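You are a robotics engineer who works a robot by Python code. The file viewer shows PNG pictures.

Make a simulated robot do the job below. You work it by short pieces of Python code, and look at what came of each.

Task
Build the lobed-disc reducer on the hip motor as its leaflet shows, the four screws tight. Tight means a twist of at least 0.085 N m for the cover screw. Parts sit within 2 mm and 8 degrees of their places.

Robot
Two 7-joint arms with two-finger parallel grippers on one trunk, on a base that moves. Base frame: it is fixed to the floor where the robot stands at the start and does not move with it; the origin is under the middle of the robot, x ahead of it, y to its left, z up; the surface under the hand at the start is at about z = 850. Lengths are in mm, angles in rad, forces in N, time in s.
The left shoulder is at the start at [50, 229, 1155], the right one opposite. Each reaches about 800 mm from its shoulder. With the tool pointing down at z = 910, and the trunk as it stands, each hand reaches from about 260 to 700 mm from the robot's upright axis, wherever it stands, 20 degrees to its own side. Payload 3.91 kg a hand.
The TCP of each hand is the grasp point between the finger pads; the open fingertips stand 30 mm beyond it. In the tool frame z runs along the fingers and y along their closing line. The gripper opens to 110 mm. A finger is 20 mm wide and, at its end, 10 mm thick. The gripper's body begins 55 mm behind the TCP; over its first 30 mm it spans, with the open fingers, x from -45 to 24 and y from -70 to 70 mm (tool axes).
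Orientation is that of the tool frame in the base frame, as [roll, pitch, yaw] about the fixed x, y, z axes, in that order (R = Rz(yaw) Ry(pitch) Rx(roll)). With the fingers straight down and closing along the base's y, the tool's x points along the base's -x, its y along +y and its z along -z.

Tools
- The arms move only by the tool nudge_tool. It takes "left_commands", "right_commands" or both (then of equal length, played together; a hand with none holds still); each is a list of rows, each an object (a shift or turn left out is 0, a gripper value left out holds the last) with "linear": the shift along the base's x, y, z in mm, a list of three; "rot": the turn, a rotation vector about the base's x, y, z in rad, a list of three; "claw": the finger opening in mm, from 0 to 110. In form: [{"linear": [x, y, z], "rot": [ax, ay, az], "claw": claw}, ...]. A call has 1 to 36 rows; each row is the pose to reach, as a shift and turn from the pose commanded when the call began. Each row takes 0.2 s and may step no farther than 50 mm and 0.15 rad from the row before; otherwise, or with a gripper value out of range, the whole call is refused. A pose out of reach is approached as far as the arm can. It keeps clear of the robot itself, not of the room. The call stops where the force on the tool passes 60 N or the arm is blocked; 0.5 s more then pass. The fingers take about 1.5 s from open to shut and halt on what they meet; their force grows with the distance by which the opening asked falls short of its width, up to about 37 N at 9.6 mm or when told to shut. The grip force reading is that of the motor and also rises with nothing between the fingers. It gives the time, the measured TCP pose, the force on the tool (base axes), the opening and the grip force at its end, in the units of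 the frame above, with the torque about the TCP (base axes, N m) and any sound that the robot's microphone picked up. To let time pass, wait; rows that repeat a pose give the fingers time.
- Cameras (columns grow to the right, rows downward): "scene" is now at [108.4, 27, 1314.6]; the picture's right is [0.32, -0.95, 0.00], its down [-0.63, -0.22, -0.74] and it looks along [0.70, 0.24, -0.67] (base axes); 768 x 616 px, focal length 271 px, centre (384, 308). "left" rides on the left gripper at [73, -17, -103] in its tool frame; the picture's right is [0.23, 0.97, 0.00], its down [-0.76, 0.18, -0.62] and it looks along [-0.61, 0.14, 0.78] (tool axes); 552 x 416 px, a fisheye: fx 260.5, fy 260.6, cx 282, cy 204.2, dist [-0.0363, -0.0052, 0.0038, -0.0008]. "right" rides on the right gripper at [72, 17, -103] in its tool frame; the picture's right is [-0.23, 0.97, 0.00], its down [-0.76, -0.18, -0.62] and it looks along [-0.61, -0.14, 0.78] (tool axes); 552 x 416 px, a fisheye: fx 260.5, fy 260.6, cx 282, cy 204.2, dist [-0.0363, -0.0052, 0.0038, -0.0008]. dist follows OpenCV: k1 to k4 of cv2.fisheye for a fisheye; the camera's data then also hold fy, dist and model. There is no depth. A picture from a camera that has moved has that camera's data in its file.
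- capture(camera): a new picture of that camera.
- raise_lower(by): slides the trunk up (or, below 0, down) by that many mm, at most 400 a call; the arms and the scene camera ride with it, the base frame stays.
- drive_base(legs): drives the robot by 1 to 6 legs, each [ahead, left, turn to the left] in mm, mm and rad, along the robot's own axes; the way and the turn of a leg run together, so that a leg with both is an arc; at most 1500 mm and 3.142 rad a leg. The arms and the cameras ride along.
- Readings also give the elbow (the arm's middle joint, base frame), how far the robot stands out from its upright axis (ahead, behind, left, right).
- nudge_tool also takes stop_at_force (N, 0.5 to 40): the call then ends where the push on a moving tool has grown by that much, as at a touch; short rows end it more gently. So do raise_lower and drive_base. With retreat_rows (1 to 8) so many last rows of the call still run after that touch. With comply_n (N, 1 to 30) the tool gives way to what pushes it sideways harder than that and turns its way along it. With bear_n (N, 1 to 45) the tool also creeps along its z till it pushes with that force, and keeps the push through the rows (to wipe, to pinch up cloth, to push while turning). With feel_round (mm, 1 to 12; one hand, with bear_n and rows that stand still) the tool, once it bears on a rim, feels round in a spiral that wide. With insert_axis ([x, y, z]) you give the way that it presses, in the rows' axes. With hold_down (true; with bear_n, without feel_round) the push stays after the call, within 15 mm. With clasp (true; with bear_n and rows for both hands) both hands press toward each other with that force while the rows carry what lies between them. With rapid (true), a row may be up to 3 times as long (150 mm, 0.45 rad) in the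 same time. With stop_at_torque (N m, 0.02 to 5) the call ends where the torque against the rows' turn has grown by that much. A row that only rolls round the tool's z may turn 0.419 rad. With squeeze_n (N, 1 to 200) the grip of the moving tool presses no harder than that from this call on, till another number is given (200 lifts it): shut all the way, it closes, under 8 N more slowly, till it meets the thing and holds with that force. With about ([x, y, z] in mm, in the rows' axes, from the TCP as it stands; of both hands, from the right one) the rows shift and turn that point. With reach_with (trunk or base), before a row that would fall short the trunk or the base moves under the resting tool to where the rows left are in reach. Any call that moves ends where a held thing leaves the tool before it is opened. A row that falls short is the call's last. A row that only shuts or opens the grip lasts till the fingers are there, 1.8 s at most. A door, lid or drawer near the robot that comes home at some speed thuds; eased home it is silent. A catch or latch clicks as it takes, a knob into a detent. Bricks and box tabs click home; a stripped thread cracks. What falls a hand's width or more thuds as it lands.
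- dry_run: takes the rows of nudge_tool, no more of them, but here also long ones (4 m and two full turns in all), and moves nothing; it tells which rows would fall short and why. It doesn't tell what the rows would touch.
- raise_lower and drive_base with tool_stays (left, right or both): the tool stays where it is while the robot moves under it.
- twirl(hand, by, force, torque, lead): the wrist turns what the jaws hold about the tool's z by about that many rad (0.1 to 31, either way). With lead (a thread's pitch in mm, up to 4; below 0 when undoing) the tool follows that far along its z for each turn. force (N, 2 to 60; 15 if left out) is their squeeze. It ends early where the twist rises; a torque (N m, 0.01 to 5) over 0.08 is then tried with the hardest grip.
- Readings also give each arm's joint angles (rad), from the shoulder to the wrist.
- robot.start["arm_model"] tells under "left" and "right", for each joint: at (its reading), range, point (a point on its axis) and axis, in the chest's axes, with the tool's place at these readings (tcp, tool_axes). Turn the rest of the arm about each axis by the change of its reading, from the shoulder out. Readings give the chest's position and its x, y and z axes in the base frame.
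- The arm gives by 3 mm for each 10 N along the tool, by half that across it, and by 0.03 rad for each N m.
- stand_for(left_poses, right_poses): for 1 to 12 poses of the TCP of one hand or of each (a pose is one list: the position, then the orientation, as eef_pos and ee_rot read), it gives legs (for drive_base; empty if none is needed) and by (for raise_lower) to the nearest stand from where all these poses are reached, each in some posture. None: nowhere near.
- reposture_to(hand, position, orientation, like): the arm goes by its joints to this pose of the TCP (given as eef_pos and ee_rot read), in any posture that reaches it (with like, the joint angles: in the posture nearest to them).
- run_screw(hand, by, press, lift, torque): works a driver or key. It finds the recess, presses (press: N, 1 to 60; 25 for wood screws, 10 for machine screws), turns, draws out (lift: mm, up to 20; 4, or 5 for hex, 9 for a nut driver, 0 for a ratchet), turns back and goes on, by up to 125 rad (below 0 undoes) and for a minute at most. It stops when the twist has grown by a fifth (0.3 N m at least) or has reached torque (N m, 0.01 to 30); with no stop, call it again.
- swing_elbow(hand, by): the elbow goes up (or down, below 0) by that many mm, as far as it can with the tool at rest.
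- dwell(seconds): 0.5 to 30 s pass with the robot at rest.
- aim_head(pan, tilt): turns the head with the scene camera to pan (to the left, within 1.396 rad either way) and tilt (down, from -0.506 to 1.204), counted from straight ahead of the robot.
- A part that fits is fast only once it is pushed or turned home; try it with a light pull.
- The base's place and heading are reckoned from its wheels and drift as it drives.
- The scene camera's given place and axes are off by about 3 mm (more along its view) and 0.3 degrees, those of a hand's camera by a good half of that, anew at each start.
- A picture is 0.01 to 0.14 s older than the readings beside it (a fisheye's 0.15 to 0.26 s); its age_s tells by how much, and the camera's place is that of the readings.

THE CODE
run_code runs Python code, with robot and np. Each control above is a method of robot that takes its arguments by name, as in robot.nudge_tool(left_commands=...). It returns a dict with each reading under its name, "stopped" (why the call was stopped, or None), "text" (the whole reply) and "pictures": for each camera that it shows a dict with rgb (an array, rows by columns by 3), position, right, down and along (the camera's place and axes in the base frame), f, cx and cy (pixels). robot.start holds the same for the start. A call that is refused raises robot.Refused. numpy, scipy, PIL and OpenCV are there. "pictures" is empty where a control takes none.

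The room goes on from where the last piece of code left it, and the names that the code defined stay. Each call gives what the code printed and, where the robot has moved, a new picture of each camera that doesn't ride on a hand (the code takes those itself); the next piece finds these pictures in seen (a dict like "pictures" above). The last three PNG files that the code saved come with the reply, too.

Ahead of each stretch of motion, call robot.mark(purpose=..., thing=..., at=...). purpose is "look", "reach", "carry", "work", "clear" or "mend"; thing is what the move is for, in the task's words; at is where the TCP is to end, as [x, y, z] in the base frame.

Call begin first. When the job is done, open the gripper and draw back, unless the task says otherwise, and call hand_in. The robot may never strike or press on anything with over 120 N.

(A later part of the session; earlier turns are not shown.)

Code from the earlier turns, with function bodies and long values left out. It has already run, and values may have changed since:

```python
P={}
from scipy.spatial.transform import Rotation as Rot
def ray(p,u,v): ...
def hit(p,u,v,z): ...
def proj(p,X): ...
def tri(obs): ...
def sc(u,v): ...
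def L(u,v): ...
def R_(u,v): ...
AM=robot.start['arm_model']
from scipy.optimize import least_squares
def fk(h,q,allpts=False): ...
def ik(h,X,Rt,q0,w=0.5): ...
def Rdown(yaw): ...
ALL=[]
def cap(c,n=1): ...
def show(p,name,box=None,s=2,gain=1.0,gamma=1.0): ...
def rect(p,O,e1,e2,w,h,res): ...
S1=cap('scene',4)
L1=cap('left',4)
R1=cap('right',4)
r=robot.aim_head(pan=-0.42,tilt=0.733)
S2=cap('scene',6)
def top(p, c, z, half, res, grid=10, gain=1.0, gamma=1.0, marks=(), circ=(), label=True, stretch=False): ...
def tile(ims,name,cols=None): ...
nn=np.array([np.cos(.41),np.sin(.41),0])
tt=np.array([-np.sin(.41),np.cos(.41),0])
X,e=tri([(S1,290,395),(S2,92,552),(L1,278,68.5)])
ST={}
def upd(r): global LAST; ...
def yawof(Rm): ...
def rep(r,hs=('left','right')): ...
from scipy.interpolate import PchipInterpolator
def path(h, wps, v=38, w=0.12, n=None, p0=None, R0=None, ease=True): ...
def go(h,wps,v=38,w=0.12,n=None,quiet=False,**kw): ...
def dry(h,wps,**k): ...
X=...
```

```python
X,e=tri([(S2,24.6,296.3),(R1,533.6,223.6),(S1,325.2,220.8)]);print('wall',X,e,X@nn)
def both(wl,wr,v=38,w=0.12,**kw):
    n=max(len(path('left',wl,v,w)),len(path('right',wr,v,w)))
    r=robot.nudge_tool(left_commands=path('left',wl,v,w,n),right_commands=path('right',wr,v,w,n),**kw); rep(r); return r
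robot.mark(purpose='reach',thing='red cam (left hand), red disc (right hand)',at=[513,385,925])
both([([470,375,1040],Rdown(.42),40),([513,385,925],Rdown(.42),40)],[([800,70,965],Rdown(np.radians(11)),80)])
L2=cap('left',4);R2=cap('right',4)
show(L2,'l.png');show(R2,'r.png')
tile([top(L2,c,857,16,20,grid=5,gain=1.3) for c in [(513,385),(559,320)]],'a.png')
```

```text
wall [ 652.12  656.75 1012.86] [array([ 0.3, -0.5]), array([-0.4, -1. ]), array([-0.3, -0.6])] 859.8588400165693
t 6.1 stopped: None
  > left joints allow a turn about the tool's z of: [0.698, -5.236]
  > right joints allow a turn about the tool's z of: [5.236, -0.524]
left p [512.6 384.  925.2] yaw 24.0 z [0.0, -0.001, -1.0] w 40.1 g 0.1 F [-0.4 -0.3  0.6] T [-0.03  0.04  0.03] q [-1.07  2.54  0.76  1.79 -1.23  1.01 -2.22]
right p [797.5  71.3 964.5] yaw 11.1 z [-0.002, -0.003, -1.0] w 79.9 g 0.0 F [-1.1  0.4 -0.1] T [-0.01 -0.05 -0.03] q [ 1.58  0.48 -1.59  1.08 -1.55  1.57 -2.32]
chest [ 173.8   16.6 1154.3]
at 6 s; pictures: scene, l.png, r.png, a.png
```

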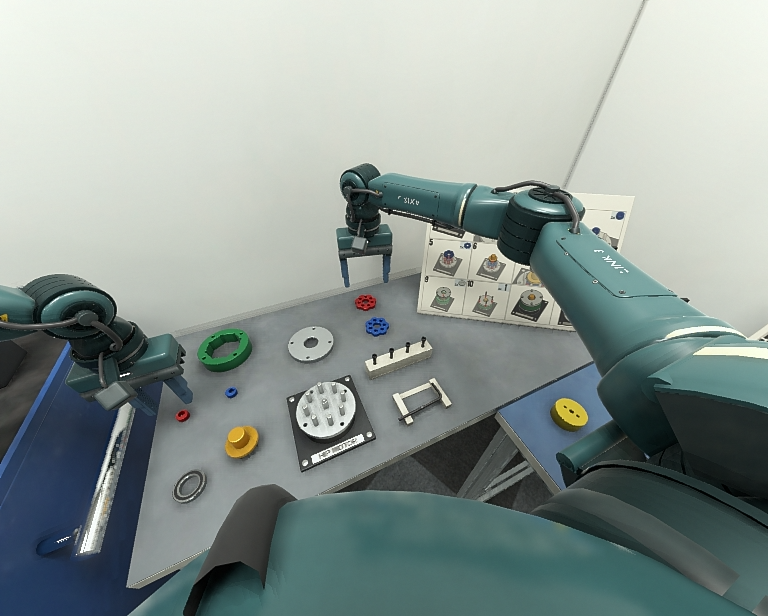

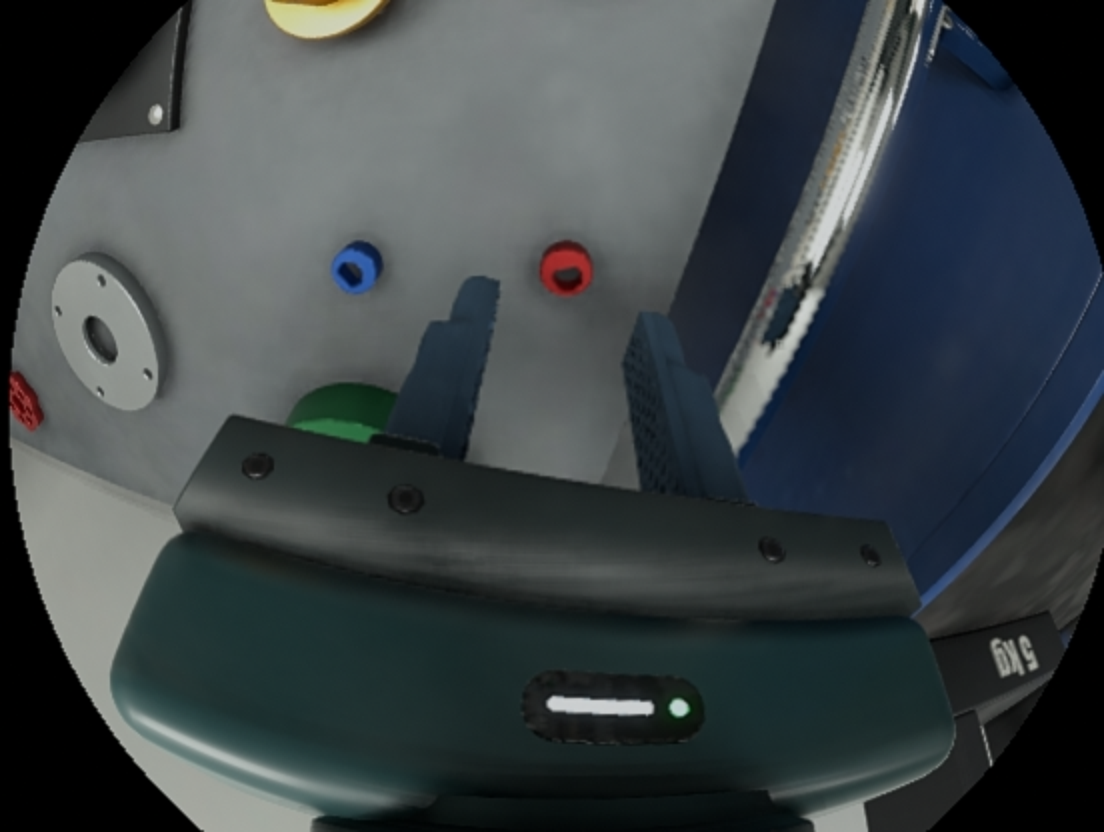

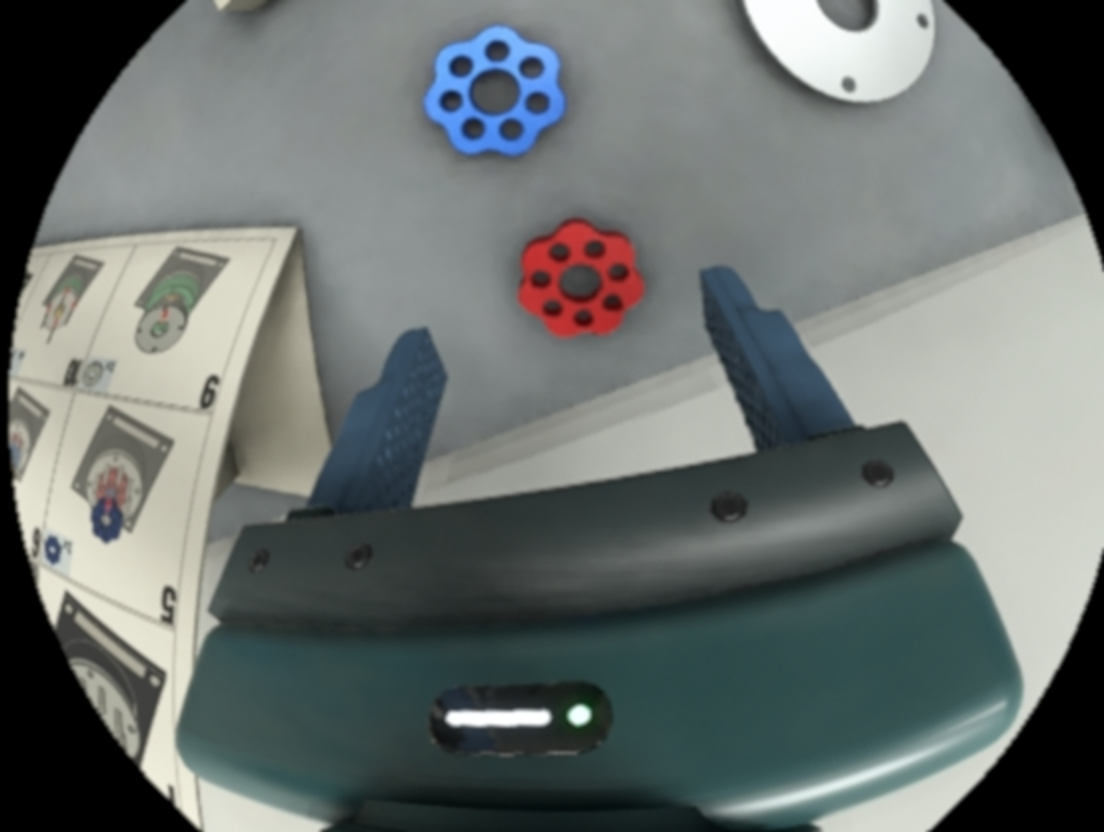

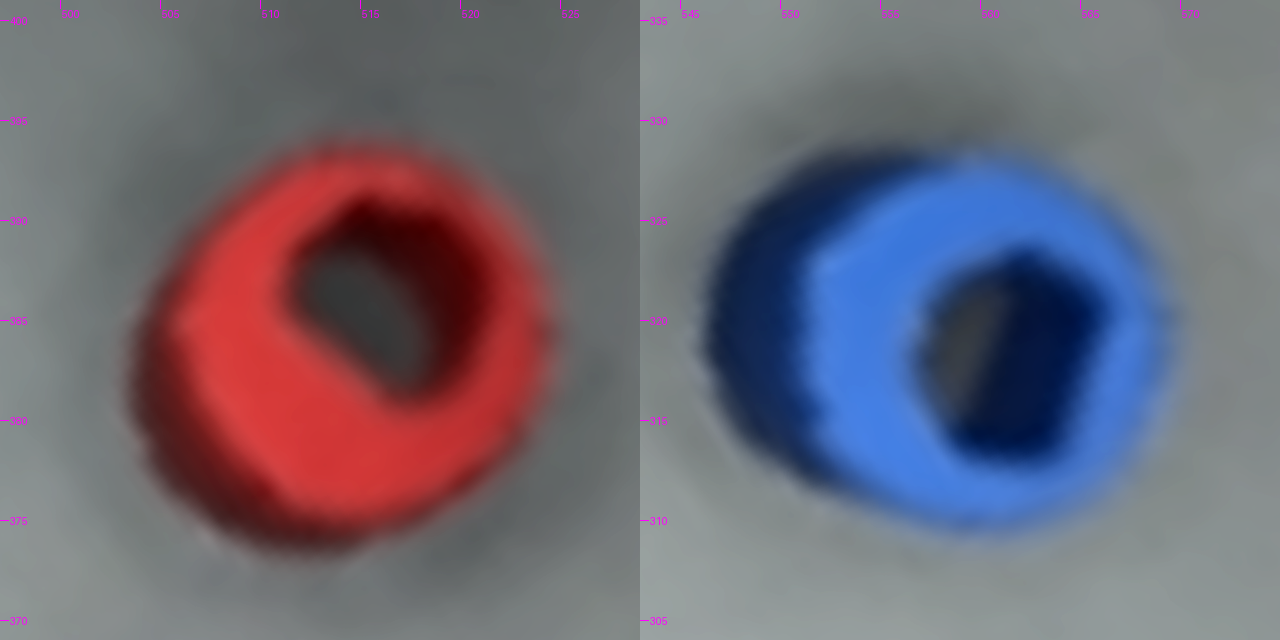

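```python
from scipy.ndimage import map_coordinates, gaussian_filter
def chan(p,w):
    key='ch'+str(w)
    if key not in p: p[key]=p['avg']@np.array(w,np.float32)
    return p[key]
def edges(p,X,Nn,w,sign,rng=2.5,minmag=3):
    # X: points, Nn: 3D normals. finds the edge along the picture normal. sign:+1 brighter toward the normal, -1 darker, 0 any
    u=proj(p,X); tang=np.cross([0,0,1],Nn) if Nn.ndim==2 else None
    ut=proj(p,X+0.1*tang)-u; ut/=np.linalg.norm(ut,axis=1)[:,None]
    n=np.stack([-ut[:,1],ut[:,0]],1); un=proj(p,X+0.1*Nn)-u; n*=np.sign((n*un).sum(1))[:,None]
    s=np.arange(-rng,rng+.01,.1); I=chan(p,w)
    pts=u[:,None]+s[None,:,None]*n[:,None]
    f=lambda q:map_coordinates(I,[q[...,1],q[...,0]],order=3,mode='nearest')
    g=f(pts+.6*n[:,None])-f(pts-.6*n[:,None])
    g=g*sign if sign else np.abs(g)
    k=g.argmax(1); mag=g.max(1); ok=(k>0)&(k<len(s)-1)&(mag>minmag)
    return u+s[k][:,None]*n,n,ok,mag
def circ(c,r,a0=0,a1=360,n=48):
    a=np.radians(np.linspace(a0,a1,n,endpoint=False)); N=np.stack([np.cos(a),np.sin(a),0*a],1)
    return np.asarray(c,float)+r*N,N
def fit(model,x0,rngs=(3,2,1.5),prior=None,verbose=True,fs=0.3):
    # model(x)-> list of (p,X,N,w,sign)
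    x=np.array(x0,float)
    for rg in rngs:
        E=[edges(p,X,N,w,sg,rg) for p,X,N,w,sg in model(x)]
        def res(y):
            o=[(((proj(m[0],m[1])-e[0])*e[1]).sum(1))[e[2]] for m,e in zip(model(y),E)]
            if prior: o.append(prior(y))
            return np.concatenate(o)
        s=least_squares(res,x,loss='cauchy',f_scale=fs); x=s.x
    if verbose: print('fit',np.round(x,2).tolist(),'n',len(s.fun),'med',np.median(np.abs(s.fun)).round(2))
    return x
RED=(1,-.5,-.5);BLUE=(-.5,-.5,1);GREY=(.33,.34,.33);GRN=(-.5,1,-.5);YEL=(.5,.5,-1)
Rch=(1,0,0);Bch=(0,0,1)
for nm,c,w in [('red',(515.1,384.8),Rch),('blue',(560.3,319),Bch)]:
    for ps in [[L2],[L1],[S1],[S2],[R1]]:
        x=fit(lambda x:[(p,*circ([x[0],x[1],857],x[2]),w,-1) for p in ps],[*c,9.2])
# red cam: top and bottom rims in L2
x=fit(lambda x:[(L2,*circ([x[0],x[1],857],x[2]),Rch,-1),(L2,*circ([x[0],x[1],x[3]],x[2],160,270,20),RED,-1)],[515.1,384.8,9.2,849])
x=fit(lambda x:[(L2,*circ([x[0],x[1],857],x[2]),Bch,-1),(L2,*circ([x[0],x[1],x[3]],x[2],120,240,20),Bch,1)],[560.3,319,9.2,849])
print(L2['position'],L1['position'],S2['position'])
```

```text
fit [515.22, 384.29, 8.84] n 48 med 0.31
fit [514.28, 386.15, 10.36] n 48 med 0.11
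fit [514.61, 384.78, 10.73] n 48 med 0.1
fit [513.62, 384.54, 10.59] n 43 med 0.12
fit [514.44, 388.41, 10.24] n 48 med 0.1
fit [559.84, 318.88, 8.72] n 45 med 0.15
fit [557.91, 316.45, 15.12] n 8 med 0.07
fit [559.94, 317.71, 11.17] n 44 med 0.18
fit [559.88, 317.86, 10.99] n 44 med 0.17
fit [560.69, 320.42, 9.59] n 48 med 0.16
fit [515.24, 384.27, 8.87, 856.07] n 68 med 0.29
fit [559.81, 318.8, 8.75, 847.84] n 65 med 0.18
[ 456.2  339.2 1027.3] [ 283.8  352.4 1269.9] [ 284.3   28.4 1314.6]
at 6 s; pictures: none, as the robot has not moved
```

```python
def holes(c,Rh,rh,ph,n,k=16,skip=()):
    Xs=[];Ns=[]
    for i in range(n):
        if i in skip: continue
        a=np.radians(ph+360*i/n); X,N=circ(np.asarray(c,float)+Rh*np.array([np.cos(a),np.sin(a),0]),rh,n=k);Xs.append(X);Ns.append(N)
    return np.vstack(Xs),np.vstack(Ns)
OBS=[] # (picture, name, uv, sigma)
def addobs(p,name,X,sig=0.2):
    global OBS
    OBS=[o for o in OBS if not(o[0] is p and o[1]==name)]
    OBS.append((p,name,proj(p,np.asarray(X,float)),sig))
S1['n']='S1';S2['n']='S2';L1['n']='L1';L2['n']='L2';R1['n']='R1';R2['n']='R2'
print('cover')
for p in [S1,S2,L1,R1,L2]:
    x=fit(lambda x:[(p,*holes([x[0],x[1],855],x[2],x[3],x[4],4),GREY,1)],[680.5,191.5,41.5,2.7,2.5],rngs=(3,2,1.5,1.5))
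    for i in range(4):
        a=np.radians(x[4]+90*i);addobs(p,'cov%d'%i,[x[0]+x[2]*np.cos(a),x[1]+x[2]*np.sin(a),855],.3)
print('flange')
for p,c,sk in [(S1,(511.3,126.3),(0,3)),(S2,(511,126.3),()),(L1,(511,128.5),()),(R1,(511.5,128.5),(1,2))]:
    x=fit(lambda x:[(p,*holes([x[0],x[1],886],x[2],x[3],x[4],4,skip=sk),GREY,1),(p,*circ([x[0],x[1],886],x[5],-90,90),GREY,-1)],[*c,41.5,2.7,46.3,49],rngs=(3,2,1.5,1.5))
    for i in range(4):
        if i in sk: continue
        a=np.radians(x[4]+90*i);addobs(p,'fl%d'%i,[x[0]+x[2]*np.cos(a),x[1]+x[2]*np.sin(a),886],.3)
print('discs')
for nm,w,lst,ph in [('rd',Rch,[(S1,(817,76.5)),(S2,(817,76.5)),(R1,(821,77.5)),(R2,(820,77))],3),('bd',Bch,[(S1,(730,45.5)),(S2,(730.5,45.5)),(R1,(733.5,46.5)),(R2,(733,46))],19)]:
    for p,c in lst:
        x=fit(lambda x:[(p,*holes([x[0],x[1],857],x[2],x[3],x[4],7),w,1),(p,*circ([x[0],x[1],857],x[5]),w,1)],[*c,17.5,4.2,ph,9.3],rngs=(3,2,1.5,1.5))
        addobs(p,nm,[x[0],x[1],857],.2)
tile([top(R2,c,857,35,9) for c in [(820,77),(733,46)]],'b.png')
```

```text
cover
fit [680.31, 190.39, 41.83, 2.87, 2.24] n 64 med 0.1
fit [680.86, 190.79, 41.92, 2.84, 2.21] n 64 med 0.1
fit [680.12, 190.4, 41.49, 2.88, 1.98] n 64 med 0.11
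fit [680.7, 192.08, 41.96, 2.81, 2.27] n 64 med 0.09
fit [682.05, 189.72, 41.63, 3.2, 2.15] n 64 med 0.12
flange
fit [511.83, 125.95, 41.56, 3.2, 46.45, 48.94] n 80 med 0.1
fit [511.39, 125.93, 41.62, 3.06, 46.45, 49.06] n 111 med 0.1
fit [511.72, 128.49, 41.3, 2.87, 46.38, 48.94] n 110 med 0.1
fit [512.06, 128.11, 41.83, 2.75, 46.28, 49.57] n 80 med 0.09
discs
fit [817.81, 76.27, 17.47, 3.96, 3.79, 9.42] n 155 med 0.11
fit [819.33, 76.29, 17.41, 3.67, 4.29, 8.91] n 160 med 0.1
fit [821.65, 77.27, 17.79, 3.39, 4.03, 8.54] n 160 med 0.1
fit [820.92, 76.05, 17.56, 4.27, 3.83, 9.58] n 160 med 0.1
fit [731.2, 45.32, 17.43, 4.09, 18.64, 9.64] n 160 med 0.1
fit [732.03, 44.98, 17.54, 3.9, 19.26, 9.25] n 160 med 0.1
fit [734.28, 46.3, 17.7, 3.67, 18.76, 9.05] n 160 med 0.1
fit [733.64, 44.75, 17.54, 4.61, 18.84, 10.04] n 160 med 0.09
at 6 s; pictures: b.png
```

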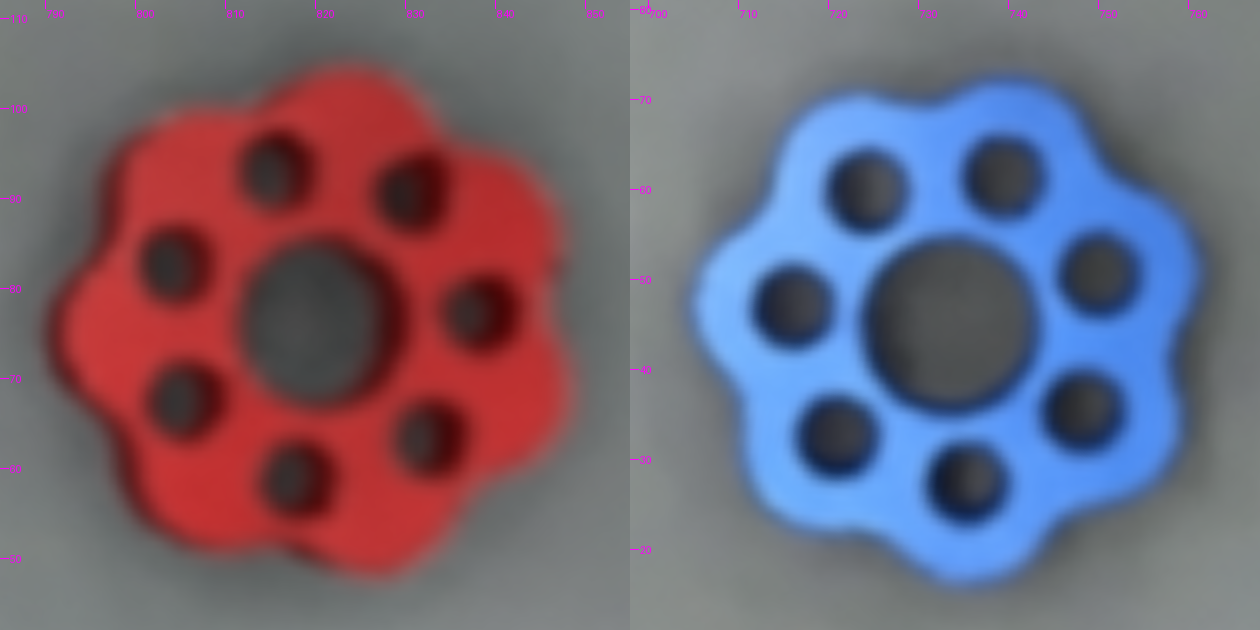

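```python
print('bearing')
for p,c in [(S1,(407.5,315.7)),(S2,(406.3,315.7)),(L1,(407,318))]:
    x=fit(lambda x:[(p,*circ([x[0],x[1],855],x[2]),GREY,-1),(p,*circ([x[0],x[1],855],x[3]),GREY,1)],[*c,15.3,18.5],rngs=(1.5,1,1)); addobs(p,'brg',[x[0],x[1],855],.25)
print('output flange')
for p,c,a in [(S1,(463,255.5),(-90,170)),(S2,(463,255.5),(-90,20)),(L1,(464,257.5),(0,280)),(R1,(464,258),(-120,140))]:
    x=fit(lambda x:[(p,*circ([x[0],x[1],870],x[2],*a),YEL,-1)],[*c,24])
print('green')
for p,c,sk in [(S1,(655,366),()),(S2,(655,367),()),(L1,(655,367.5),(2,3))]:
    x=fit(lambda x:[(p,*holes([x[0],x[1],875],41.7,x[2],x[3],4,skip=sk),(0,1,0),1)],[*c,2.7,54.5],rngs=(3,2,1.5,1.5))
    for i in range(4):
        if i in sk: continue
        a=np.radians(x[3]+90*i);addobs(p,'gr%d'%i,[x[0]+41.7*np.cos(a),x[1]+41.7*np.sin(a),875],.3)
for p,c in [(L2,(515.2,384.4)),(L1,(514.3,386.1)),(S1,(514.6,384.8)),(S2,(513.6,384.5)),(R1,(514.4,388.0))]: addobs(p,'rc',[*c,857],.4)
for p,c in [(L2,(560.1,318.9)),(S1,(559.9,317.7)),(S2,(559.9,317.9)),(R1,(560.4,320.4))]: addobs(p,'bc',[*c,857],.4)
CAL={c:np.zeros(6) for c in ['left','right','scene']}
def adj(p,c6,n6=np.zeros(6)):
    M=np.stack([p['right'],p['down'],p['along']],1)
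    U,_,Vt=np.linalg.svd(M);M=U@Vt
    pos=p['position']+M@c6[:3]+n6[:3]; M2=Rot.from_rotvec(n6[3:]*1e-3).as_matrix()@M@Rot.from_rotvec(c6[3:]*1e-3).as_matrix()
    q=dict(p);q.update(position=pos,right=M2[:,0],down=M2[:,1],along=M2[:,2]);return q
def bundle(extra=None,verbose=True):
    global PT,PN
    names=sorted({o[1] for o in OBS}); names=[n for n in names if sum(o[1]==n for o in OBS)>1]
    obs=[o for o in OBS if o[1] in names]
    ids=sorted({o[0]['id'] for o in obs}); cams=list(CAL)
    X0=np.array([tri([(o[0],*o[2]) for o in obs if o[1]==n])[0] for n in names])
    def un(x):
        return {c:x[6*i:6*i+6] for i,c in enumerate(cams)},{k:x[18+6*i:24+6*i] for i,k in enumerate(ids)},dict(zip(names,x[18+6*len(ids):].reshape(-1,3)))
    def res(x):
        C,Nz,X=un(x); Q={k:adj(ALL[k],C[ALL[k]['cam']],Nz[k]) for k in ids}
        o=[(proj(Q[p['id']],X[n])-uv)/s for p,n,uv,s in obs]
        for c in cams: o.append(C[c]/(np.array([2,2,3,4,4,4.]) if c=='scene' else np.array([1.2,1.2,1.6,2.2,2.2,2.2])))
        for k in ids: o.append(Nz[k]/np.array([.4,.4,.4,1,1,1]))
        for g in ['cov','fl','gr']:
            zs=[X[n][2] for n in names if n[:-1]==g]
            if zs: o.append((np.array(zs)-np.mean(zs))/.05)
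        if extra: o.append(np.atleast_1d(extra(X)))
        return np.concatenate(o)
    s=least_squares(res,np.r_[np.zeros(18+6*len(ids)),X0.ravel()],loss='soft_l1',f_scale=2)
    C,PN,PT=un(s.x); CAL.update(C)
    cov=np.sqrt(np.diag(np.linalg.pinv(s.jac.T@s.jac))); sC,_,sX=un(cov)
    if verbose:
        print('cost',2*s.cost,len(s.fun)-len(s.x))
        for c in cams: print(c,C[c],sC[c])
        for n in names: print(n,PT[n],sX[n])
bundle(lambda X:[(X['rc'][2]-X['bc'][2])/.3,(X['rd'][2]-X['bd'][2])/.3,(X['rd'][2]-X['rc'][2])/1.])
```

```text
bearing
fit [407.36, 315.6, 15.41, 18.47] n 96 med 0.09
fit [406.53, 315.68, 15.08, 18.75] n 96 med 0.1
fit [407.42, 317.36, 15.45, 18.22] n 96 med 0.09
output flange
fit [463.68, 254.76, 23.86] n 45 med 0.09
fit [461.37, 255.57, 25.73] n 48 med 0.09
fit [463.11, 257.41, 24.03] n 48 med 0.11
fit [463.49, 257.4, 24.88] n 48 med 0.09
green
fit [655.58, 365.63, 2.85, 53.9] n 64 med 0.09
fit [655.8, 366.09, 2.92, 54.04] n 64 med 0.1
fit [655.57, 367.47, 2.84, 54.24] n 32 med 0.1
cost 18.63682323469772 88
left [ 0.53  0.19 -1.49 -0.22 -1.15  0.69] [0.93 0.88 1.26 1.65 1.71 1.57]
right [-0.28 -0.52  1.65  0.91 -1.71 -0.42] [0.88 0.96 1.26 1.82 1.81 1.7 ]
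scene [-2.04 -0.86 -0.24 -0.53  3.46 -1.12] [0.99 1.31 1.15 1.99 1.73 1.62]
bc [560.65 318.38 855.92] [1.07 0.98 1.59]
bd [734.16  44.63 855.8 ] [1.15 0.91 1.52]
brg [407.72 316.68 853.82] [0.93 1.   1.75]
cov0 [721.   191.45 857.11] [1.29 0.92 1.5 ]
cov1 [677.92 231.47 857.12] [1.21 0.92 1.5 ]
cov2 [638.04 188.45 857.11] [1.11 0.87 1.5 ]
cov3 [681.12 148.39 857.11] [1.19 0.89 1.5 ]
fl0 [541.3  156.75 885.09] [1.02 0.84 1.56]
fl1 [482.39 155.18 885.09] [0.97 0.82 1.56]
fl2 [483.84  96.19 885.09] [0.98 0.8  1.56]
fl3 [542.65  97.78 885.09] [1.01 0.83 1.56]
gr0 [682.74 400.98 873.19] [1.56 1.24 1.76]
gr1 [624.1  391.66 873.19] [1.39 1.19 1.76]
gr2 [633.33 333.31 873.19] [1.46 1.21 1.76]
gr3 [691.86 342.45 873.19] [1.64 1.27 1.76]
rc [515.07 385.16 855.95] [1.01 1.12 1.59]
rd [821.26  75.75 855.86] [1.4  0.95 1.54]
at 6 s; pictures: none, as the robot has not moved
```

```python
def cc(p): 
    q=adj(p,CAL[p['cam']]); return q
_cap=cap
def shot(c,n=4):
    p=_cap(c,n)
    if c in ST: p['tp']=ST[c]['p'].copy();p['tR']=ST[c]['R'].copy()
    return p
def go_grip(h,wps,claw=0,v=30,**kw):
    rows=path(h,wps,v); last=dict(rows[-1]); last['claw']=claw; rows+= [dict(rows[-1]),last]
    r=robot.nudge_tool(**{h+'_commands':rows},**kw); rep(r,(h,)); return r
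robot.mark(purpose='reach',thing='red cam',at=[515.1,385,880.5])
go_grip('left',[([515.1,385.0,880.5],Rdown(.42),30)],v=20)
L3=shot('left');show(L3,'l.png',(200,90,360,230),6,gain=1.3)
```

```text
t 7.3 stopped: None
  > left hand out of reach, approached as far as the arm can: row 4 (row 4: joint 1, 2 at its end (1 is at the shoulder); short by 7.0 mm and 0.0 rad)
  > left joints allow a turn about the tool's z of: [0.698, -5.061]
left p [514.6 386.3 886.2] yaw 23.9 z [0.002, 0.0, -1.0] w 30.0 g 0.0 F [-0.4 -0.5  1. ] T [-0.01 -0.01 -0.02] q [-1.15  2.57  0.72  1.76 -1.28  0.93 -2.2 ]
chest [ 173.9   16.8 1154.3]
at 7 s; pictures: scene, l.png
```

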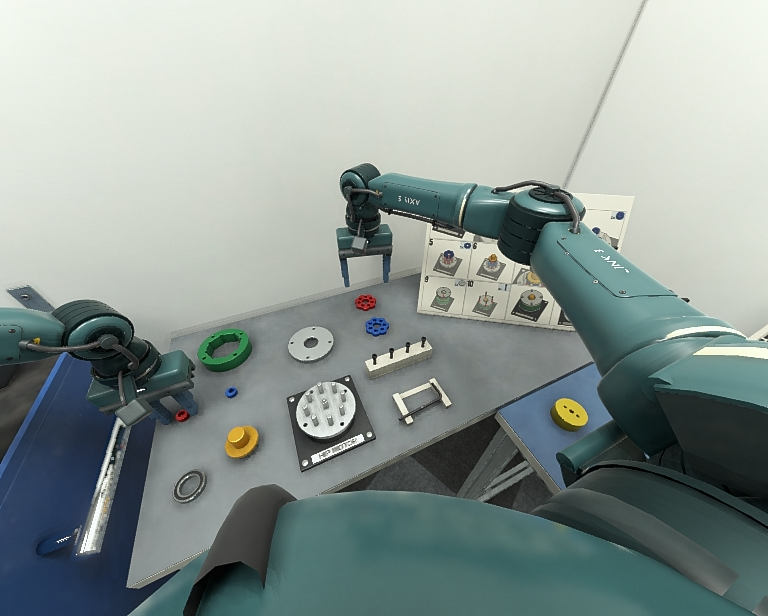

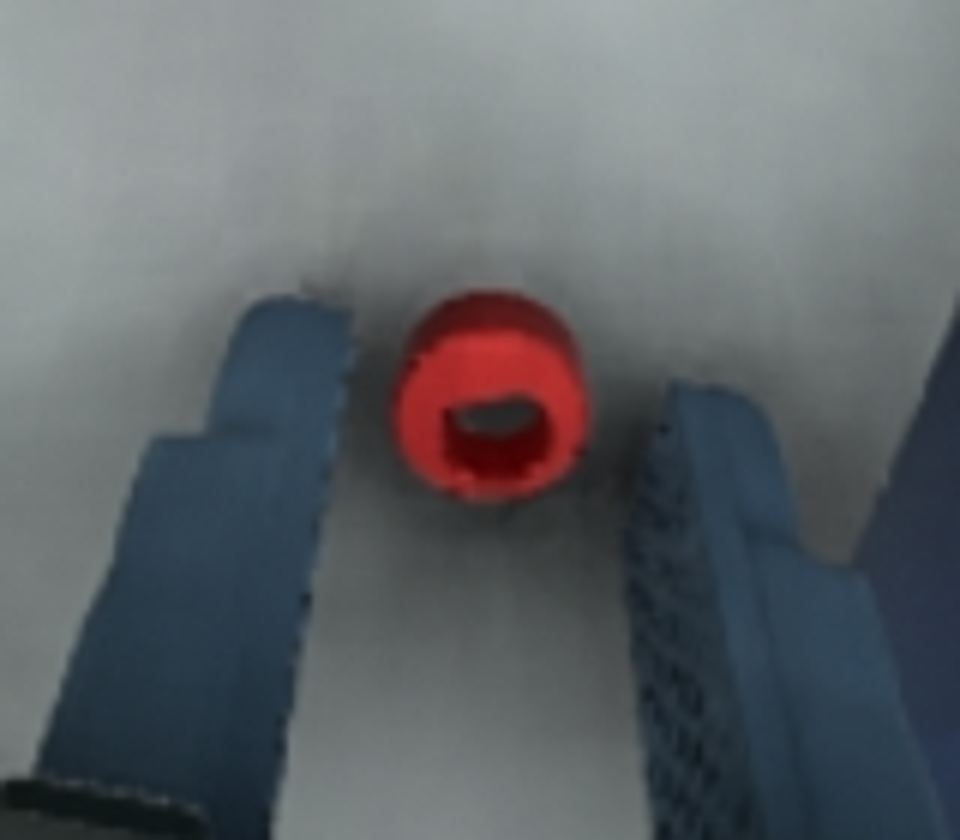

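```python
def tochest(p,Rm,dz=0):
    C=ST['cax'].T; return C.T@(np.asarray(p,float)-ST['chest']-[0,0,dz]),C.T@Rm
def family(h,p,Rm,q0,dz=0,steps=14):
    X,Rt=tochest(p,Rm,dz); q,e=ik(h,X,Rt,q0,.05); out=[]
    rg=np.array(AM[h]['range'])
    for sg in (-1,1):
        qq=q.copy()
        for k in range(steps):
            x0,r0=fk(h,qq);J=np.array([np.r_[(fk(h,qq+1e-4*np.eye(7)[i])[0]-x0)/200,Rot.from_matrix(fk(h,qq+1e-4*np.eye(7)[i])[1]@r0.T).as_rotvec()] for i in range(7)]).T
            nv=np.linalg.svd(J)[2][-1]
            if k==0: nv=nv*np.sign(nv[0])*sg
            elif nv@pv<0: nv=-nv
            pv=nv; qq,e=ik(h,X,Rt,qq+.3*nv,.05)
            if e>1: break
            el=fk(h,qq,True)[2][3]; out.append((sg*(k+1),qq.copy(),el,np.min(np.minimum(qq-rg[:,0],rg[:,1]-qq))))
    for k,qq,el,m in sorted(out,key=lambda t:t[0]): print(k,qq,el.round(0),'margin %.2f'%m)
for dz in (0,-60):
    print(dz);family('left',[515,385,880],Rdown(.42),ST['left']['q'],dz,8)
print('motor');family('left',[512,127,920],Rdown(.0),ST['left']['q'],-60,8)
```

```text
0
-60
-8 [-1.14  2.47  0.92  1.79 -1.3   1.15 -2.19] [284. 410.  94.] margin 0.01
-7 [-1.14  2.47  0.92  1.79 -1.3   1.15 -2.19] [284. 410.  94.] margin 0.01
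-6 [-1.14  2.47  0.92  1.79 -1.3   1.15 -2.19] [284. 410.  94.] margin 0.01
-5 [-1.14  2.47  0.92  1.79 -1.3   1.15 -2.19] [284. 410.  94.] margin 0.01
-4 [-1.14  2.47  0.92  1.79 -1.3   1.15 -2.19] [284. 410.  94.] margin 0.01
-3 [-1.14  2.47  0.92  1.79 -1.3   1.15 -2.19] [284. 410.  94.] margin 0.01
-2 [-1.14  2.47  0.92  1.79 -1.3   1.15 -2.19] [284. 410.  94.] margin 0.01
-1 [-1.14  2.47  0.92  1.79 -1.3   1.15 -2.19] [284. 410.  94.] margin 0.01
1 [-1.02  2.56  0.74  1.79 -1.18  1.02 -2.24] [285. 389. 126.] margin 0.01
2 [-1.02  2.56  0.74  1.79 -1.18  1.02 -2.24] [285. 389. 126.] margin 0.01
3 [-1.02  2.56  0.74  1.79 -1.18  1.02 -2.24] [285. 389. 126.] margin 0.01
4 [-1.02  2.56  0.74  1.79 -1.18  1.02 -2.24] [285. 389. 126.] margin 0.01
5 [-1.02  2.56  0.74  1.79 -1.18  1.02 -2.24] [285. 389. 126.] margin 0.01
6 [-1.02  2.56  0.74  1.79 -1.18  1.02 -2.24] [285. 389. 126.] margin 0.01
7 [-1.02  2.56  0.74  1.79 -1.18  1.02 -2.24] [285. 389. 126.] margin 0.01
8 [-1.02  2.56  0.74  1.79 -1.18  1.02 -2.24] [285. 389. 126.] margin 0.01
motor
at 7 s; pictures: none, as the robot has not moved
```

```python
for dz in (-30,-50):
    X,Rt=tochest([515,385,880],Rdown(.42),dz);print(dz,ik('left',X,Rt,ST['left']['q'],.05))
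robot.mark(purpose='mend',thing='red cam',at=[514.6,386.3,886])
r=robot.raise_lower(by=-50,tool_stays='left');rep(r)
dry('left',[([515.1,385.0,880.5],Rdown(.42),30)],v=20)
```

```text
-30 (array([-1.11,  2.56,  0.75,  1.78, -1.24,  0.98, -2.21]), np.float64(1.2242293502628155e-06))
-50 (array([-1.06,  2.54,  0.76,  1.79, -1.21,  1.02, -2.23]), np.float64(2.143713648268264e-06))
t 8.8 stopped: None
left p [514.5 386.5 886.5] yaw 23.9 z [0.002, 0.0, -1.0] w 30.0 g 0.1 F [ 0.  -0.1  0.5] T [ 0.   -0.04 -0.01] q [-1.06  2.53  0.77  1.79 -1.22  1.04 -2.23]
right p [798.7  71.3 915.9] yaw 11.1 z [-0.0, -0.003, -1.0] w 79.9 g 0.0 F [0.6 0.1 0.1] T [ 0.01 -0.03  0.01] q [ 1.58  0.48 -1.6   1.08 -1.55  1.56 -2.32]
chest [ 173.9   16.7 1107.2]
every row is in reach
at 9 s; pictures: scene
```

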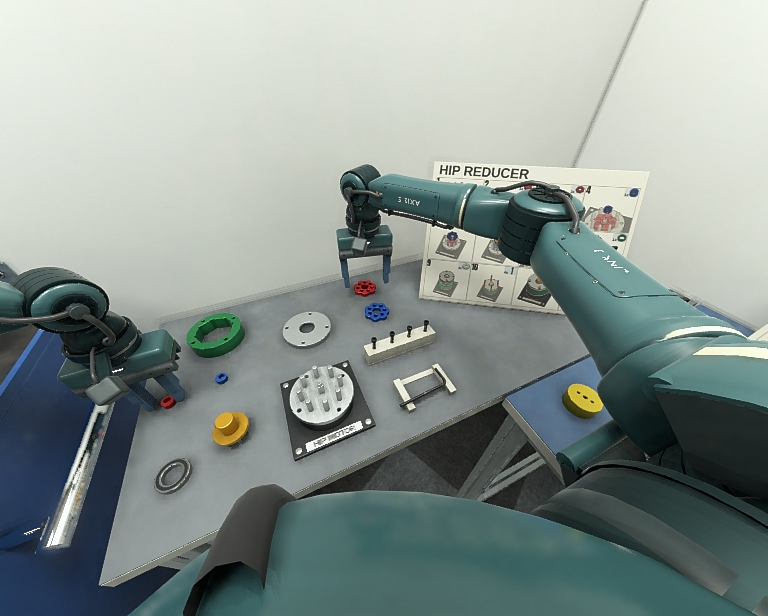

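```python
L4=shot('left');R3=shot('right');S3=shot('scene')
for p in (L3,L4):
    q=cc(p); x=fit(lambda x:[(q,*circ([x[0],x[1],856],x[2]),Rch,-1)],[515.1,385,9])
robot.mark(purpose='reach',thing='red cam',at=[515.1,385,880.5])
go_grip('left',[([515.1,385.0,880.5],Rdown(.42),30)],v=20)
L5=shot('left');show(L5,'l.png',(200,90,360,230),6,gain=1.3)
```

```text
fit [512.75, 386.02, 9.3] n 48 med 0.34
fit [513.26, 386.16, 9.38] n 44 med 0.16
t 10.0 stopped: None
  > left joints allow a turn about the tool's z of: [0.698, -5.236]
left p [514.6 384.6 881.5] yaw 23.9 z [-0.0, 0.001, -1.0] w 17.8 g 37.1 F [0.3 0.6 0.1] T [ 0.    0.   -0.01] q [-1.07  2.54  0.77  1.78 -1.23  1.03 -2.22]
chest [ 173.9   16.7 1107.2]
at 10 s; pictures: scene, l.png
```

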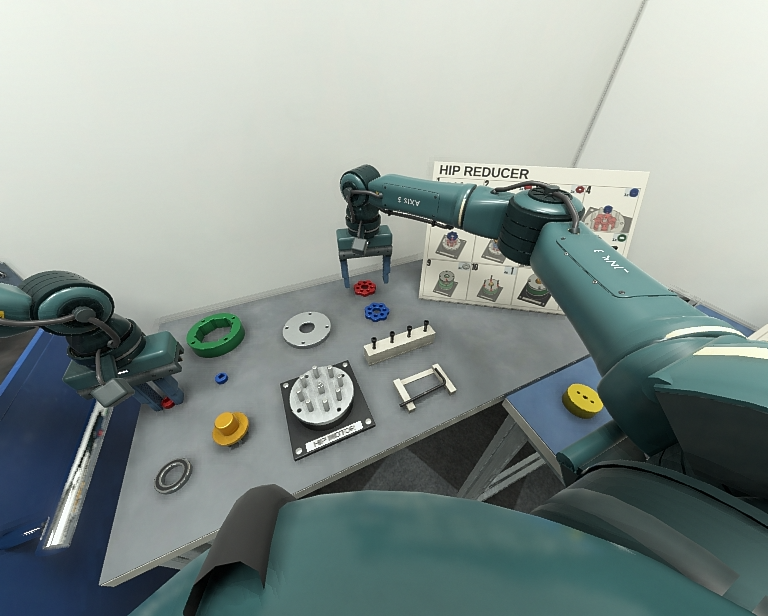

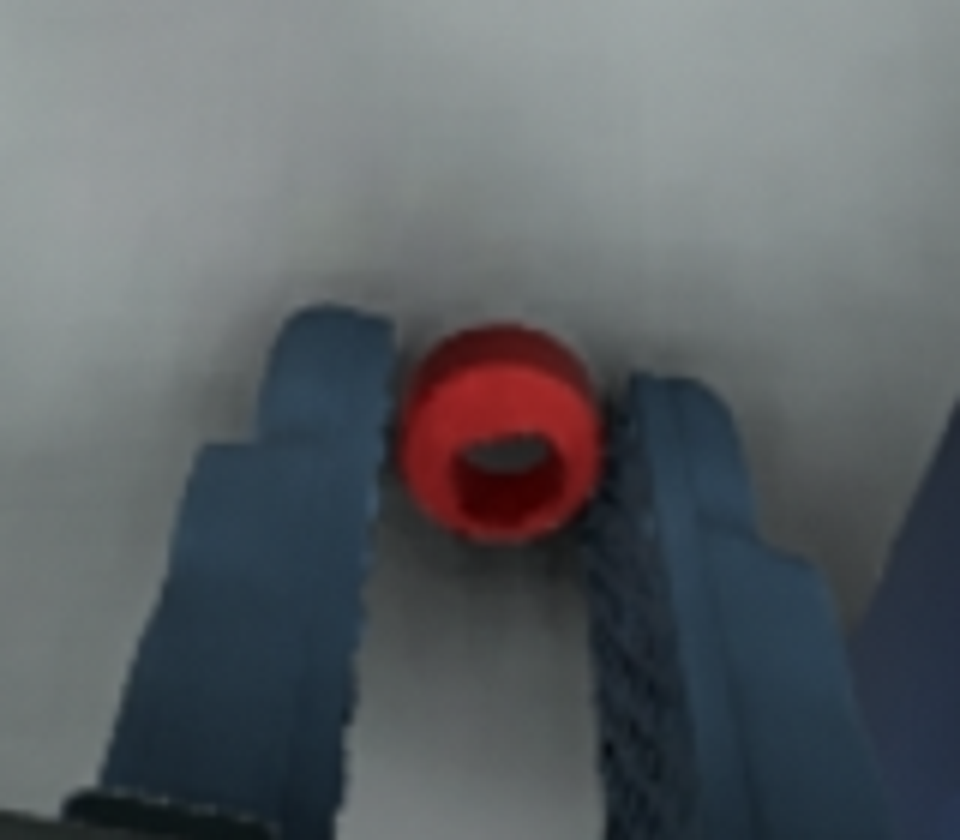

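```python
def toworld(X): return ST['chest']+ST['cax'].T@X
X,Rt=tochest([512,127,1000],Rdown(0))
for q0 in ([1.7,0.3,-1.6,1.8,-1.4,1.8,-1.5],[1.9,0.3,-2.0,1.8,-1.2,1.5,-1.5],[1.3,0.3,-1.2,1.8,-1.4,1.8,-1.5]):
    q,e=ik('left',X,Rt,np.array(q0),.05);print(q,e,fk('left',q,True)[2][3])
print('family at shaft');family('left',[512,127,915],Rdown(0),np.array([1.7,0.3,-1.6,1.8,-1.4,1.8,-1.5]),0,6)
for z0,z1,p0 in [(1000,1000,[500,330]),(1050,1000,[480,300])]:
    X,Rt=tochest([*p0,z0],Rdown(.42));qa,e=ik('left',X,Rt,ST['left']['q'],.05);print('start',qa,e)
    X,Rt=tochest([512,127,z1],Rdown(0));qb,e=ik('left',X,Rt,np.array([1.7,0.3,-1.6,1.8,-1.4,1.8,-1.5]),.05)
    for s in np.linspace(0,1,9):
        x,r_,pts=fk('left',qa+(qb-qa)*s,True);W=toworld(x);print('  %.2f'%s,W.round(0),'n,t',(W@nn).round(),(W@tt).round(),'z',r_[:,2],toworld(pts[3]).round())
```

```text
[ 1.7   0.17 -1.44  1.79 -1.41  1.69 -1.92] 6.76808103669786e-06 [355.82 261.31  43.49]
[ 1.96  0.17 -1.69  1.79 -1.21  1.44 -1.98] 8.076583134704922e-06 [336.75 261.71 114.74]
[ 1.52  0.13 -1.25  1.79 -1.55  1.89 -1.9 ] 6.947287209264197e-06 [359.76 248.97 -10.55]
family at shaft
-6 [ 1.15  0.09 -1.17  1.83 -1.92  2.   -1.98] [ 336.  239. -120.] margin 0.01
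-5 [ 1.15  0.09 -1.17  1.83 -1.92  2.   -1.98] [ 336.  239. -120.] margin 0.01
-4 [ 1.15  0.09 -1.17  1.83 -1.92  2.   -1.98] [ 336.  239. -120.] margin 0.01
-3 [ 1.15  0.09 -1.17  1.83 -1.92  2.   -1.98] [ 336.  239. -120.] margin 0.01
-2 [ 1.27  0.13 -1.29  1.83 -1.81  1.87 -1.94] [347. 252. -87.] margin 0.13
-1 [ 1.42  0.17 -1.43  1.83 -1.69  1.71 -1.92] [356. 261. -43.] margin 0.29
1 [ 1.74  0.16 -1.74  1.83 -1.44  1.39 -1.92] [355. 260.  48.] margin 0.56
2 [ 1.89  0.12 -1.89  1.83 -1.32  1.23 -1.95] [346. 249.  92.] margin 0.53
3 [ 2.04  0.07 -2.03  1.83 -1.18  1.08 -2.  ] [331. 232. 132.] margin 0.47
4 [ 2.17 -0.01 -2.15  1.83 -1.02  0.95 -2.09] [313. 210. 165.] margin 0.39
5 [ 2.28 -0.09 -2.26  1.83 -0.84  0.83 -2.2 ] [291. 186. 190.] margin 0.31
6 [ 2.38 -0.18 -2.35  1.83 -0.65  0.74 -2.33] [270. 161. 208.] margin 0.22
start [-0.84  2.56  0.92  1.88 -1.04  1.24 -2.13] 4.358191255629236e-06
  0.00 [ 500.  330. 1000.] n,t 590.0 103.0 z [ 0. -0. -1.] [ 251.  475. 1276.]
  0.12 [ 453.  468. 1047.] n,t 602.0 249.0 z [ 0.12 -0.   -0.99] [ 138.  506. 1277.]
  0.25 [ 389.  543. 1044.] n,t 573.0 343.0 z [ 0.17 -0.12 -0.98] [  50.  524. 1224.]
  0.38 [ 366.  553. 1000.] n,t 556.0 362.0 z [ 0.19 -0.33 -0.93] [  16.  535. 1138.]
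  0.50 [400. 506. 957.] n,t 569.0 305.0 z [ 0.13 -0.53 -0.83] [  46.  541. 1052.]
  0.62 [463. 416. 949.] n,t 591.0 196.0 z [-0.01 -0.65 -0.76] [ 129.  538. 1002.]
  0.75 [511. 302. 972.] n,t 589.0 73.0 z [-0.17 -0.59 -0.79] [ 237.  518. 1006.]
  0.88 [523. 195. 996.] n,t 557.0 -29.0 z [-0.2  -0.36 -0.91] [ 334.  473. 1063.]
  1.00 [ 512.  127. 1000.] n,t 520.0 -88.0 z [ 0. -0. -1.] [ 393.  400. 1151.]
start [-0.75  2.56  1.02  1.93 -0.95  1.35 -2.06] 7.218314931772452e-06
  0.00 [ 480.  300. 1050.] n,t 560.0 84.0 z [ 0. -0. -1.] [ 236.  467. 1296.]
  0.12 [ 443.  435. 1091.] n,t 579.0 222.0 z [ 0.13 -0.03 -0.99] [ 126.  499. 1287.]
  0.25 [ 387.  516. 1084.] n,t 560.0 319.0 z [ 0.19 -0.16 -0.97] [  43.  520. 1228.]
  0.38 [ 366.  536. 1038.] n,t 549.0 346.0 z [ 0.21 -0.36 -0.91] [  14.  534. 1140.]
  0.50 [399. 498. 991.] n,t 565.0 298.0 z [ 0.14 -0.56 -0.82] [  48.  542. 1055.]
  0.62 [461. 413. 975.] n,t 587.0 195.0 z [-0.01 -0.66 -0.75] [ 132.  540. 1007.]
  0.75 [508. 302. 989.] n,t 586.0 74.0 z [-0.17 -0.59 -0.79] [ 239.  519. 1011.]
  0.88 [ 521.  195. 1004.] n,t 555.0 -28.0 z [-0.2  -0.35 -0.91] [ 334.  474. 1066.]
  1.00 [ 512.  127. 1000.] n,t 520.0 -88.0 z [ 0. -0. -1.] [ 393.  400. 1151.]
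at 10 s; pictures: none, as the robot has not moved
```

```python
for a,b in [((S1,182,266),(L1,412,207)),((S1,216,278),(L1,443,218))]:
    X,e=tri([a,b]);print('weight handle',X,X@nn,X@tt,e)
def nt(n,t,z): return n*nn+t*tt+[0,0,z]
def track(h,q,wps,dz=0):
    p=ST[h]['p'];Rm=ST[h]['R'];out=[]
    for row in path(h,wps):
        X,Rt=tochest(p+row['linear'],Rot.from_rotvec(row['rot']).as_matrix()@Rm,dz); q,e=ik(h,X,Rt,q,.05)
    return q,e
for st in [(520,150,1100),(460,150,1080),(430,200,1060),(420,250,1060),(400,150,1060),(450,100,1060)]:
  for q0 in ([1.96,0.17,-1.69,1.79,-1.21,1.44,-1.98],):
    qa,e=track('left',ST['left']['q'],[([515,385,940],Rdown(.42),None),(nt(*st),Rdown(.42),None)]);print('start',st,qa,e)
    X,Rt=tochest([490,160,1030],Rdown(0.1));qb,e=ik('left',X,Rt,np.array(q0),.05)
    o=[]
    for s in np.linspace(0,1,9):
        x,r_,pts=fk('left',qa+(qb-qa)*s,True);W=toworld(x);o.append((int(W@nn),int(W@tt),int(W[2]),int(np.degrees(np.arccos(-r_[2,2])))))
    print('  ',o)
```

```text
weight handle [ 315.05  538.03 1092.74] 503.4078115956804 367.85684929288516 [array([ 4.8, -3.1]), array([ 4.9, -6.2])]
weight handle [352.57 767.06 936.32] 629.10710451577 562.9454267043027 [array([-15.4,  -1.1]), array([-14.5,   1.8])]
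start (520, 150, 1100) [-0.53  2.34  0.96  2.02 -0.88  1.5  -2.17] 9.938686994234561e-07
code21:16: RuntimeWarning: invalid value encountered in arccos
  x,r_,pts=fk('left',qa+(qb-qa)*s,True);W=toworld(x);o.append((int(W@nn),int(W@tt),int(W[2]),int(np.degrees(np.arccos(-r_[2,2])))))
Traceback (most recent call last):
  File "code21", line 16, in <module>
    x,r_,pts=fk('left',qa+(qb-qa)*s,True);W=toworld(x);o.append((int(W@nn),int(W@tt),int(W[2]),int(np.degrees(np.arccos(-r_[2,2])))))
                                                                                               ~~~^^^^^^^^^^^^^^^^^^^^^^^^^^^^^^^^^
ValueError: cannot convert float NaN to integer
at 10 s; pictures: none, as the robot has not moved
```

```python
# weight: handle ends seen in the first scene picture and the first left picture
for a,b in [((P['scene'],92,269),L(1022,400)),((P['scene'],143,269),L(940,408))]:
    X,e=tri([a,b]);print('weight handle',X,X@nn,X@tt,e)
for st in [(520,150,1100),(460,150,1080),(430,200,1060),(420,250,1060),(400,150,1060),(450,100,1060)]:
  for q0 in ([1.96,0.17,-1.69,1.79,-1.21,1.44,-1.98],):
    qa,e=track('left',ST['left']['q'],[([515,385,940],Rdown(.42),None),(nt(*st),Rdown(.42),None)]);print('start',st,qa,e)
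    X,Rt=tochest([490,160,1030],Rdown(0.1));qb,e=ik('left',X,Rt,np.array(q0),.05)
    o=[]
    for s in np.linspace(0,1,9):
        x,r_,pts=fk('left',qa+(qb-qa)*s,True);W=toworld(x);o.append((int(W@nn),int(W@tt),int(W[2]),int(np.degrees(np.arccos(min(1,-r_[2,2]))))))
    print('  ',o)
```

```text
weight handle [ 321.77  648.86 1044.79] 553.7414836815772 466.81805913271285 [array([-1. , -0.2]), array([-0.7,  0. ])]
weight handle [ 348.4   550.66 1049.19] 539.0208033686426 366.1420074540201 [array([ 1.3, -0.2]), array([ 1. , -0.6])]
start (520, 150, 1100) [-0.53  2.34  0.96  2.02 -0.88  1.5  -2.17] 9.938686994234561e-07
   [(520, 150, 1099, 0), (523, 240, 1116, 9), (518, 291, 1101, 22), (528, 287, 1070, 34), (549, 230, 1051, 44), (561, 140, 1052, 46), (549, 45, 1059, 39), (523, -24, 1052, 23), (513, -48, 1029, 0)]
start (460, 150, 1080) [-0.44  2.24  0.95  2.26 -0.87  1.47 -2.03] 1.5563369769083259e-06
   [(460, 150, 1079, 0), (476, 212, 1095, 11), (487, 245, 1088, 24), (504, 237, 1071, 36), (526, 188, 1061, 45), (537, 111, 1063, 46), (529, 30, 1065, 39), (512, -29, 1052, 22), (513, -48, 1029, 0)]
start (430, 200, 1060) [-0.35  1.98  0.86  2.39 -0.96  1.59 -2.07] 2.8756166721076324e-06
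   [(430, 200, 1059, 0), (445, 227, 1062, 12), (463, 230, 1055, 25), (487, 204, 1049, 36), (508, 150, 1051, 43), (517, 81, 1058, 43), (511, 13, 1060, 35), (502, -34, 1048, 20), (513, -48, 1029, 0)]
start (420, 250, 1060) [-0.28  1.74  0.84  2.39 -1.04  1.81 -2.16] 4.1853296839418835e-06
   [(420, 250, 1060, 0), (434, 254, 1050, 13), (456, 236, 1041, 26), (482, 195, 1039, 36), (502, 135, 1046, 41), (508, 67, 1057, 40), (503, 5, 1059, 32), (498, -37, 1047, 18), (513, -48, 1029, 0)]
start (400, 150, 1060) [-0.35  2.15  0.97  2.48 -0.83  1.44 -1.9 ] 2.0529439343068353e-06
   [(400, 150, 1059, 0), (427, 185, 1077, 12), (450, 205, 1080, 26), (474, 195, 1075, 38), (498, 153, 1073, 45), (511, 88, 1075, 46), (508, 18, 1071, 38), (501, -32, 1054, 22), (513, -48, 1029, 0)]
start (450, 100, 1060) [-0.51  2.4   1.01  2.3  -0.84  1.32 -1.9 ] 1.672736698806071e-06
   [(450, 100, 1059, 0), (482, 176, 1092, 10), (493, 229, 1097, 23), (508, 238, 1083, 35), (529, 198, 1069, 45), (541, 122, 1067, 48), (533, 37, 1067, 41), (514, -27, 1054, 24), (513, -48, 1029, 0)]
at 10 s; pictures: none, as the robot has not moved
```

```python
BOX=[([385,280,0],[860,1100,952]),([490,340,0],[610,500,1058]),([640,340,0],[860,900,1065])]
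def clearance(h,q,dz=0):
    x,r_,pts=fk(h,q,True); S_=[(pts[1]+(pts[3]-pts[1])*s,60) for s in (.5,.75,1)]+[(pts[3]+(pts[5]-pts[3])*s,55) for s in (.25,.5,.75,1)]
    S_+=[(x+r_@np.array(o),rr) for o,rr in [([0,0,25],20),([0,55,-85],40),([0,-55,-85],40),([75,0,-110],35),([0,0,-130],50)]]
    best=1e9
    for c,rr in S_:
        W=toworld(c)+[0,0,dz];Wn=np.array([W@nn,W@tt,W[2]])
        for lo,hi in BOX: best=min(best,np.linalg.norm(Wn-np.clip(Wn,lo,hi))-rr)
    return best
for dz in (0,):
  for st in [(460,150,1080),(430,200,1060),(420,250,1060)]:
    qa,e=track('left',ST['left']['q'],[([515,385,940],Rdown(.42),None),(nt(*st),Rdown(.42),None)],dz)
    for en in [(513,-48,1030),(470,50,1040),(440,120,1050)]:
        for q0 in ([1.96,0.17,-1.69,1.79,-1.21,1.44,-1.98],[2.3,0.3,-2.1,1.9,-.9,1.1,-2.]):
            X,Rt=tochest(nt(*en),Rdown(0.3),dz);qb,e=ik('left',X,Rt,np.array(q0),.05)
            cl=[clearance('left',qa+(qb-qa)*s,dz) for s in np.linspace(0,1,17)]
            print(dz,st,en,qb,'clear %.0f'%min(cl),'zmin %.0f'%min(toworld(fk('left',qa+(qb-qa)*s)[0])[2] for s in np.linspace(0,1,17)))
```

```text
0 (460, 150, 1080) (513, -48, 1030) [ 2.05  0.3  -1.69  1.89 -1.13  1.46 -1.72] clear -6 zmin 1030
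0 (460, 150, 1080) (513, -48, 1030) [ 2.38  0.2  -2.03  1.89 -0.83  1.17 -1.92] clear 11 zmin 1030
0 (460, 150, 1080) (470, 50, 1040) [ 2.11  0.65 -1.67  2.21 -1.08  1.51 -1.74] clear 40 zmin 1040
0 (460, 150, 1080) (470, 50, 1040) [ 2.52  0.54 -2.09  2.21 -0.87  1.2  -1.95] clear 48 zmin 1040
0 (460, 150, 1080) (440, 120, 1050) [ 2.16  0.93 -1.63  2.37 -1.03  1.61 -1.82] clear 57 zmin 1050
0 (460, 150, 1080) (440, 120, 1050) [ 2.63  0.83 -2.14  2.37 -0.89  1.34 -2.01] clear 57 zmin 1050
0 (430, 200, 1060) (513, -48, 1030) [ 2.05  0.3  -1.69  1.89 -1.13  1.46 -1.72] clear -15 zmin 1030
0 (430, 200, 1060) (513, -48, 1030) [ 2.38  0.2  -2.03  1.89 -0.83  1.17 -1.92] clear 2 zmin 1030
0 (430, 200, 1060) (470, 50, 1040) [ 2.11  0.65 -1.67  2.21 -1.08  1.51 -1.74] clear 42 zmin 1040
0 (430, 200, 1060) (470, 50, 1040) [ 2.52  0.54 -2.09  2.21 -0.87  1.2  -1.95] clear 53 zmin 1040
0 (430, 200, 1060) (440, 120, 1050) [ 2.16  0.93 -1.63  2.37 -1.03  1.61 -1.82] clear 61 zmin 1048
0 (430, 200, 1060) (440, 120, 1050) [ 2.63  0.83 -2.14  2.37 -0.89  1.34 -2.01] clear 62 zmin 1049
0 (420, 250, 1060) (513, -48, 1030) [ 2.05  0.3  -1.69  1.89 -1.13  1.46 -1.72] clear -21 zmin 1030
0 (420, 250, 1060) (513, -48, 1030) [ 2.38  0.2  -2.03  1.89 -0.83  1.17 -1.92] clear -9 zmin 1030
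0 (420, 250, 1060) (470, 50, 1040) [ 2.11  0.65 -1.67  2.21 -1.08  1.51 -1.74] clear 30 zmin 1040
0 (420, 250, 1060) (470, 50, 1040) [ 2.52  0.54 -2.09  2.21 -0.87  1.2  -1.95] clear 43 zmin 1040
0 (420, 250, 1060) (440, 120, 1050) [ 2.16  0.93 -1.63  2.37 -1.03  1.61 -1.82] clear 53 zmin 1043
0 (420, 250, 1060) (440, 120, 1050) [ 2.63  0.83 -2.14  2.37 -0.89  1.34 -2.01] clear 53 zmin 1047
at 10 s; pictures: none, as the robot has not moved
```

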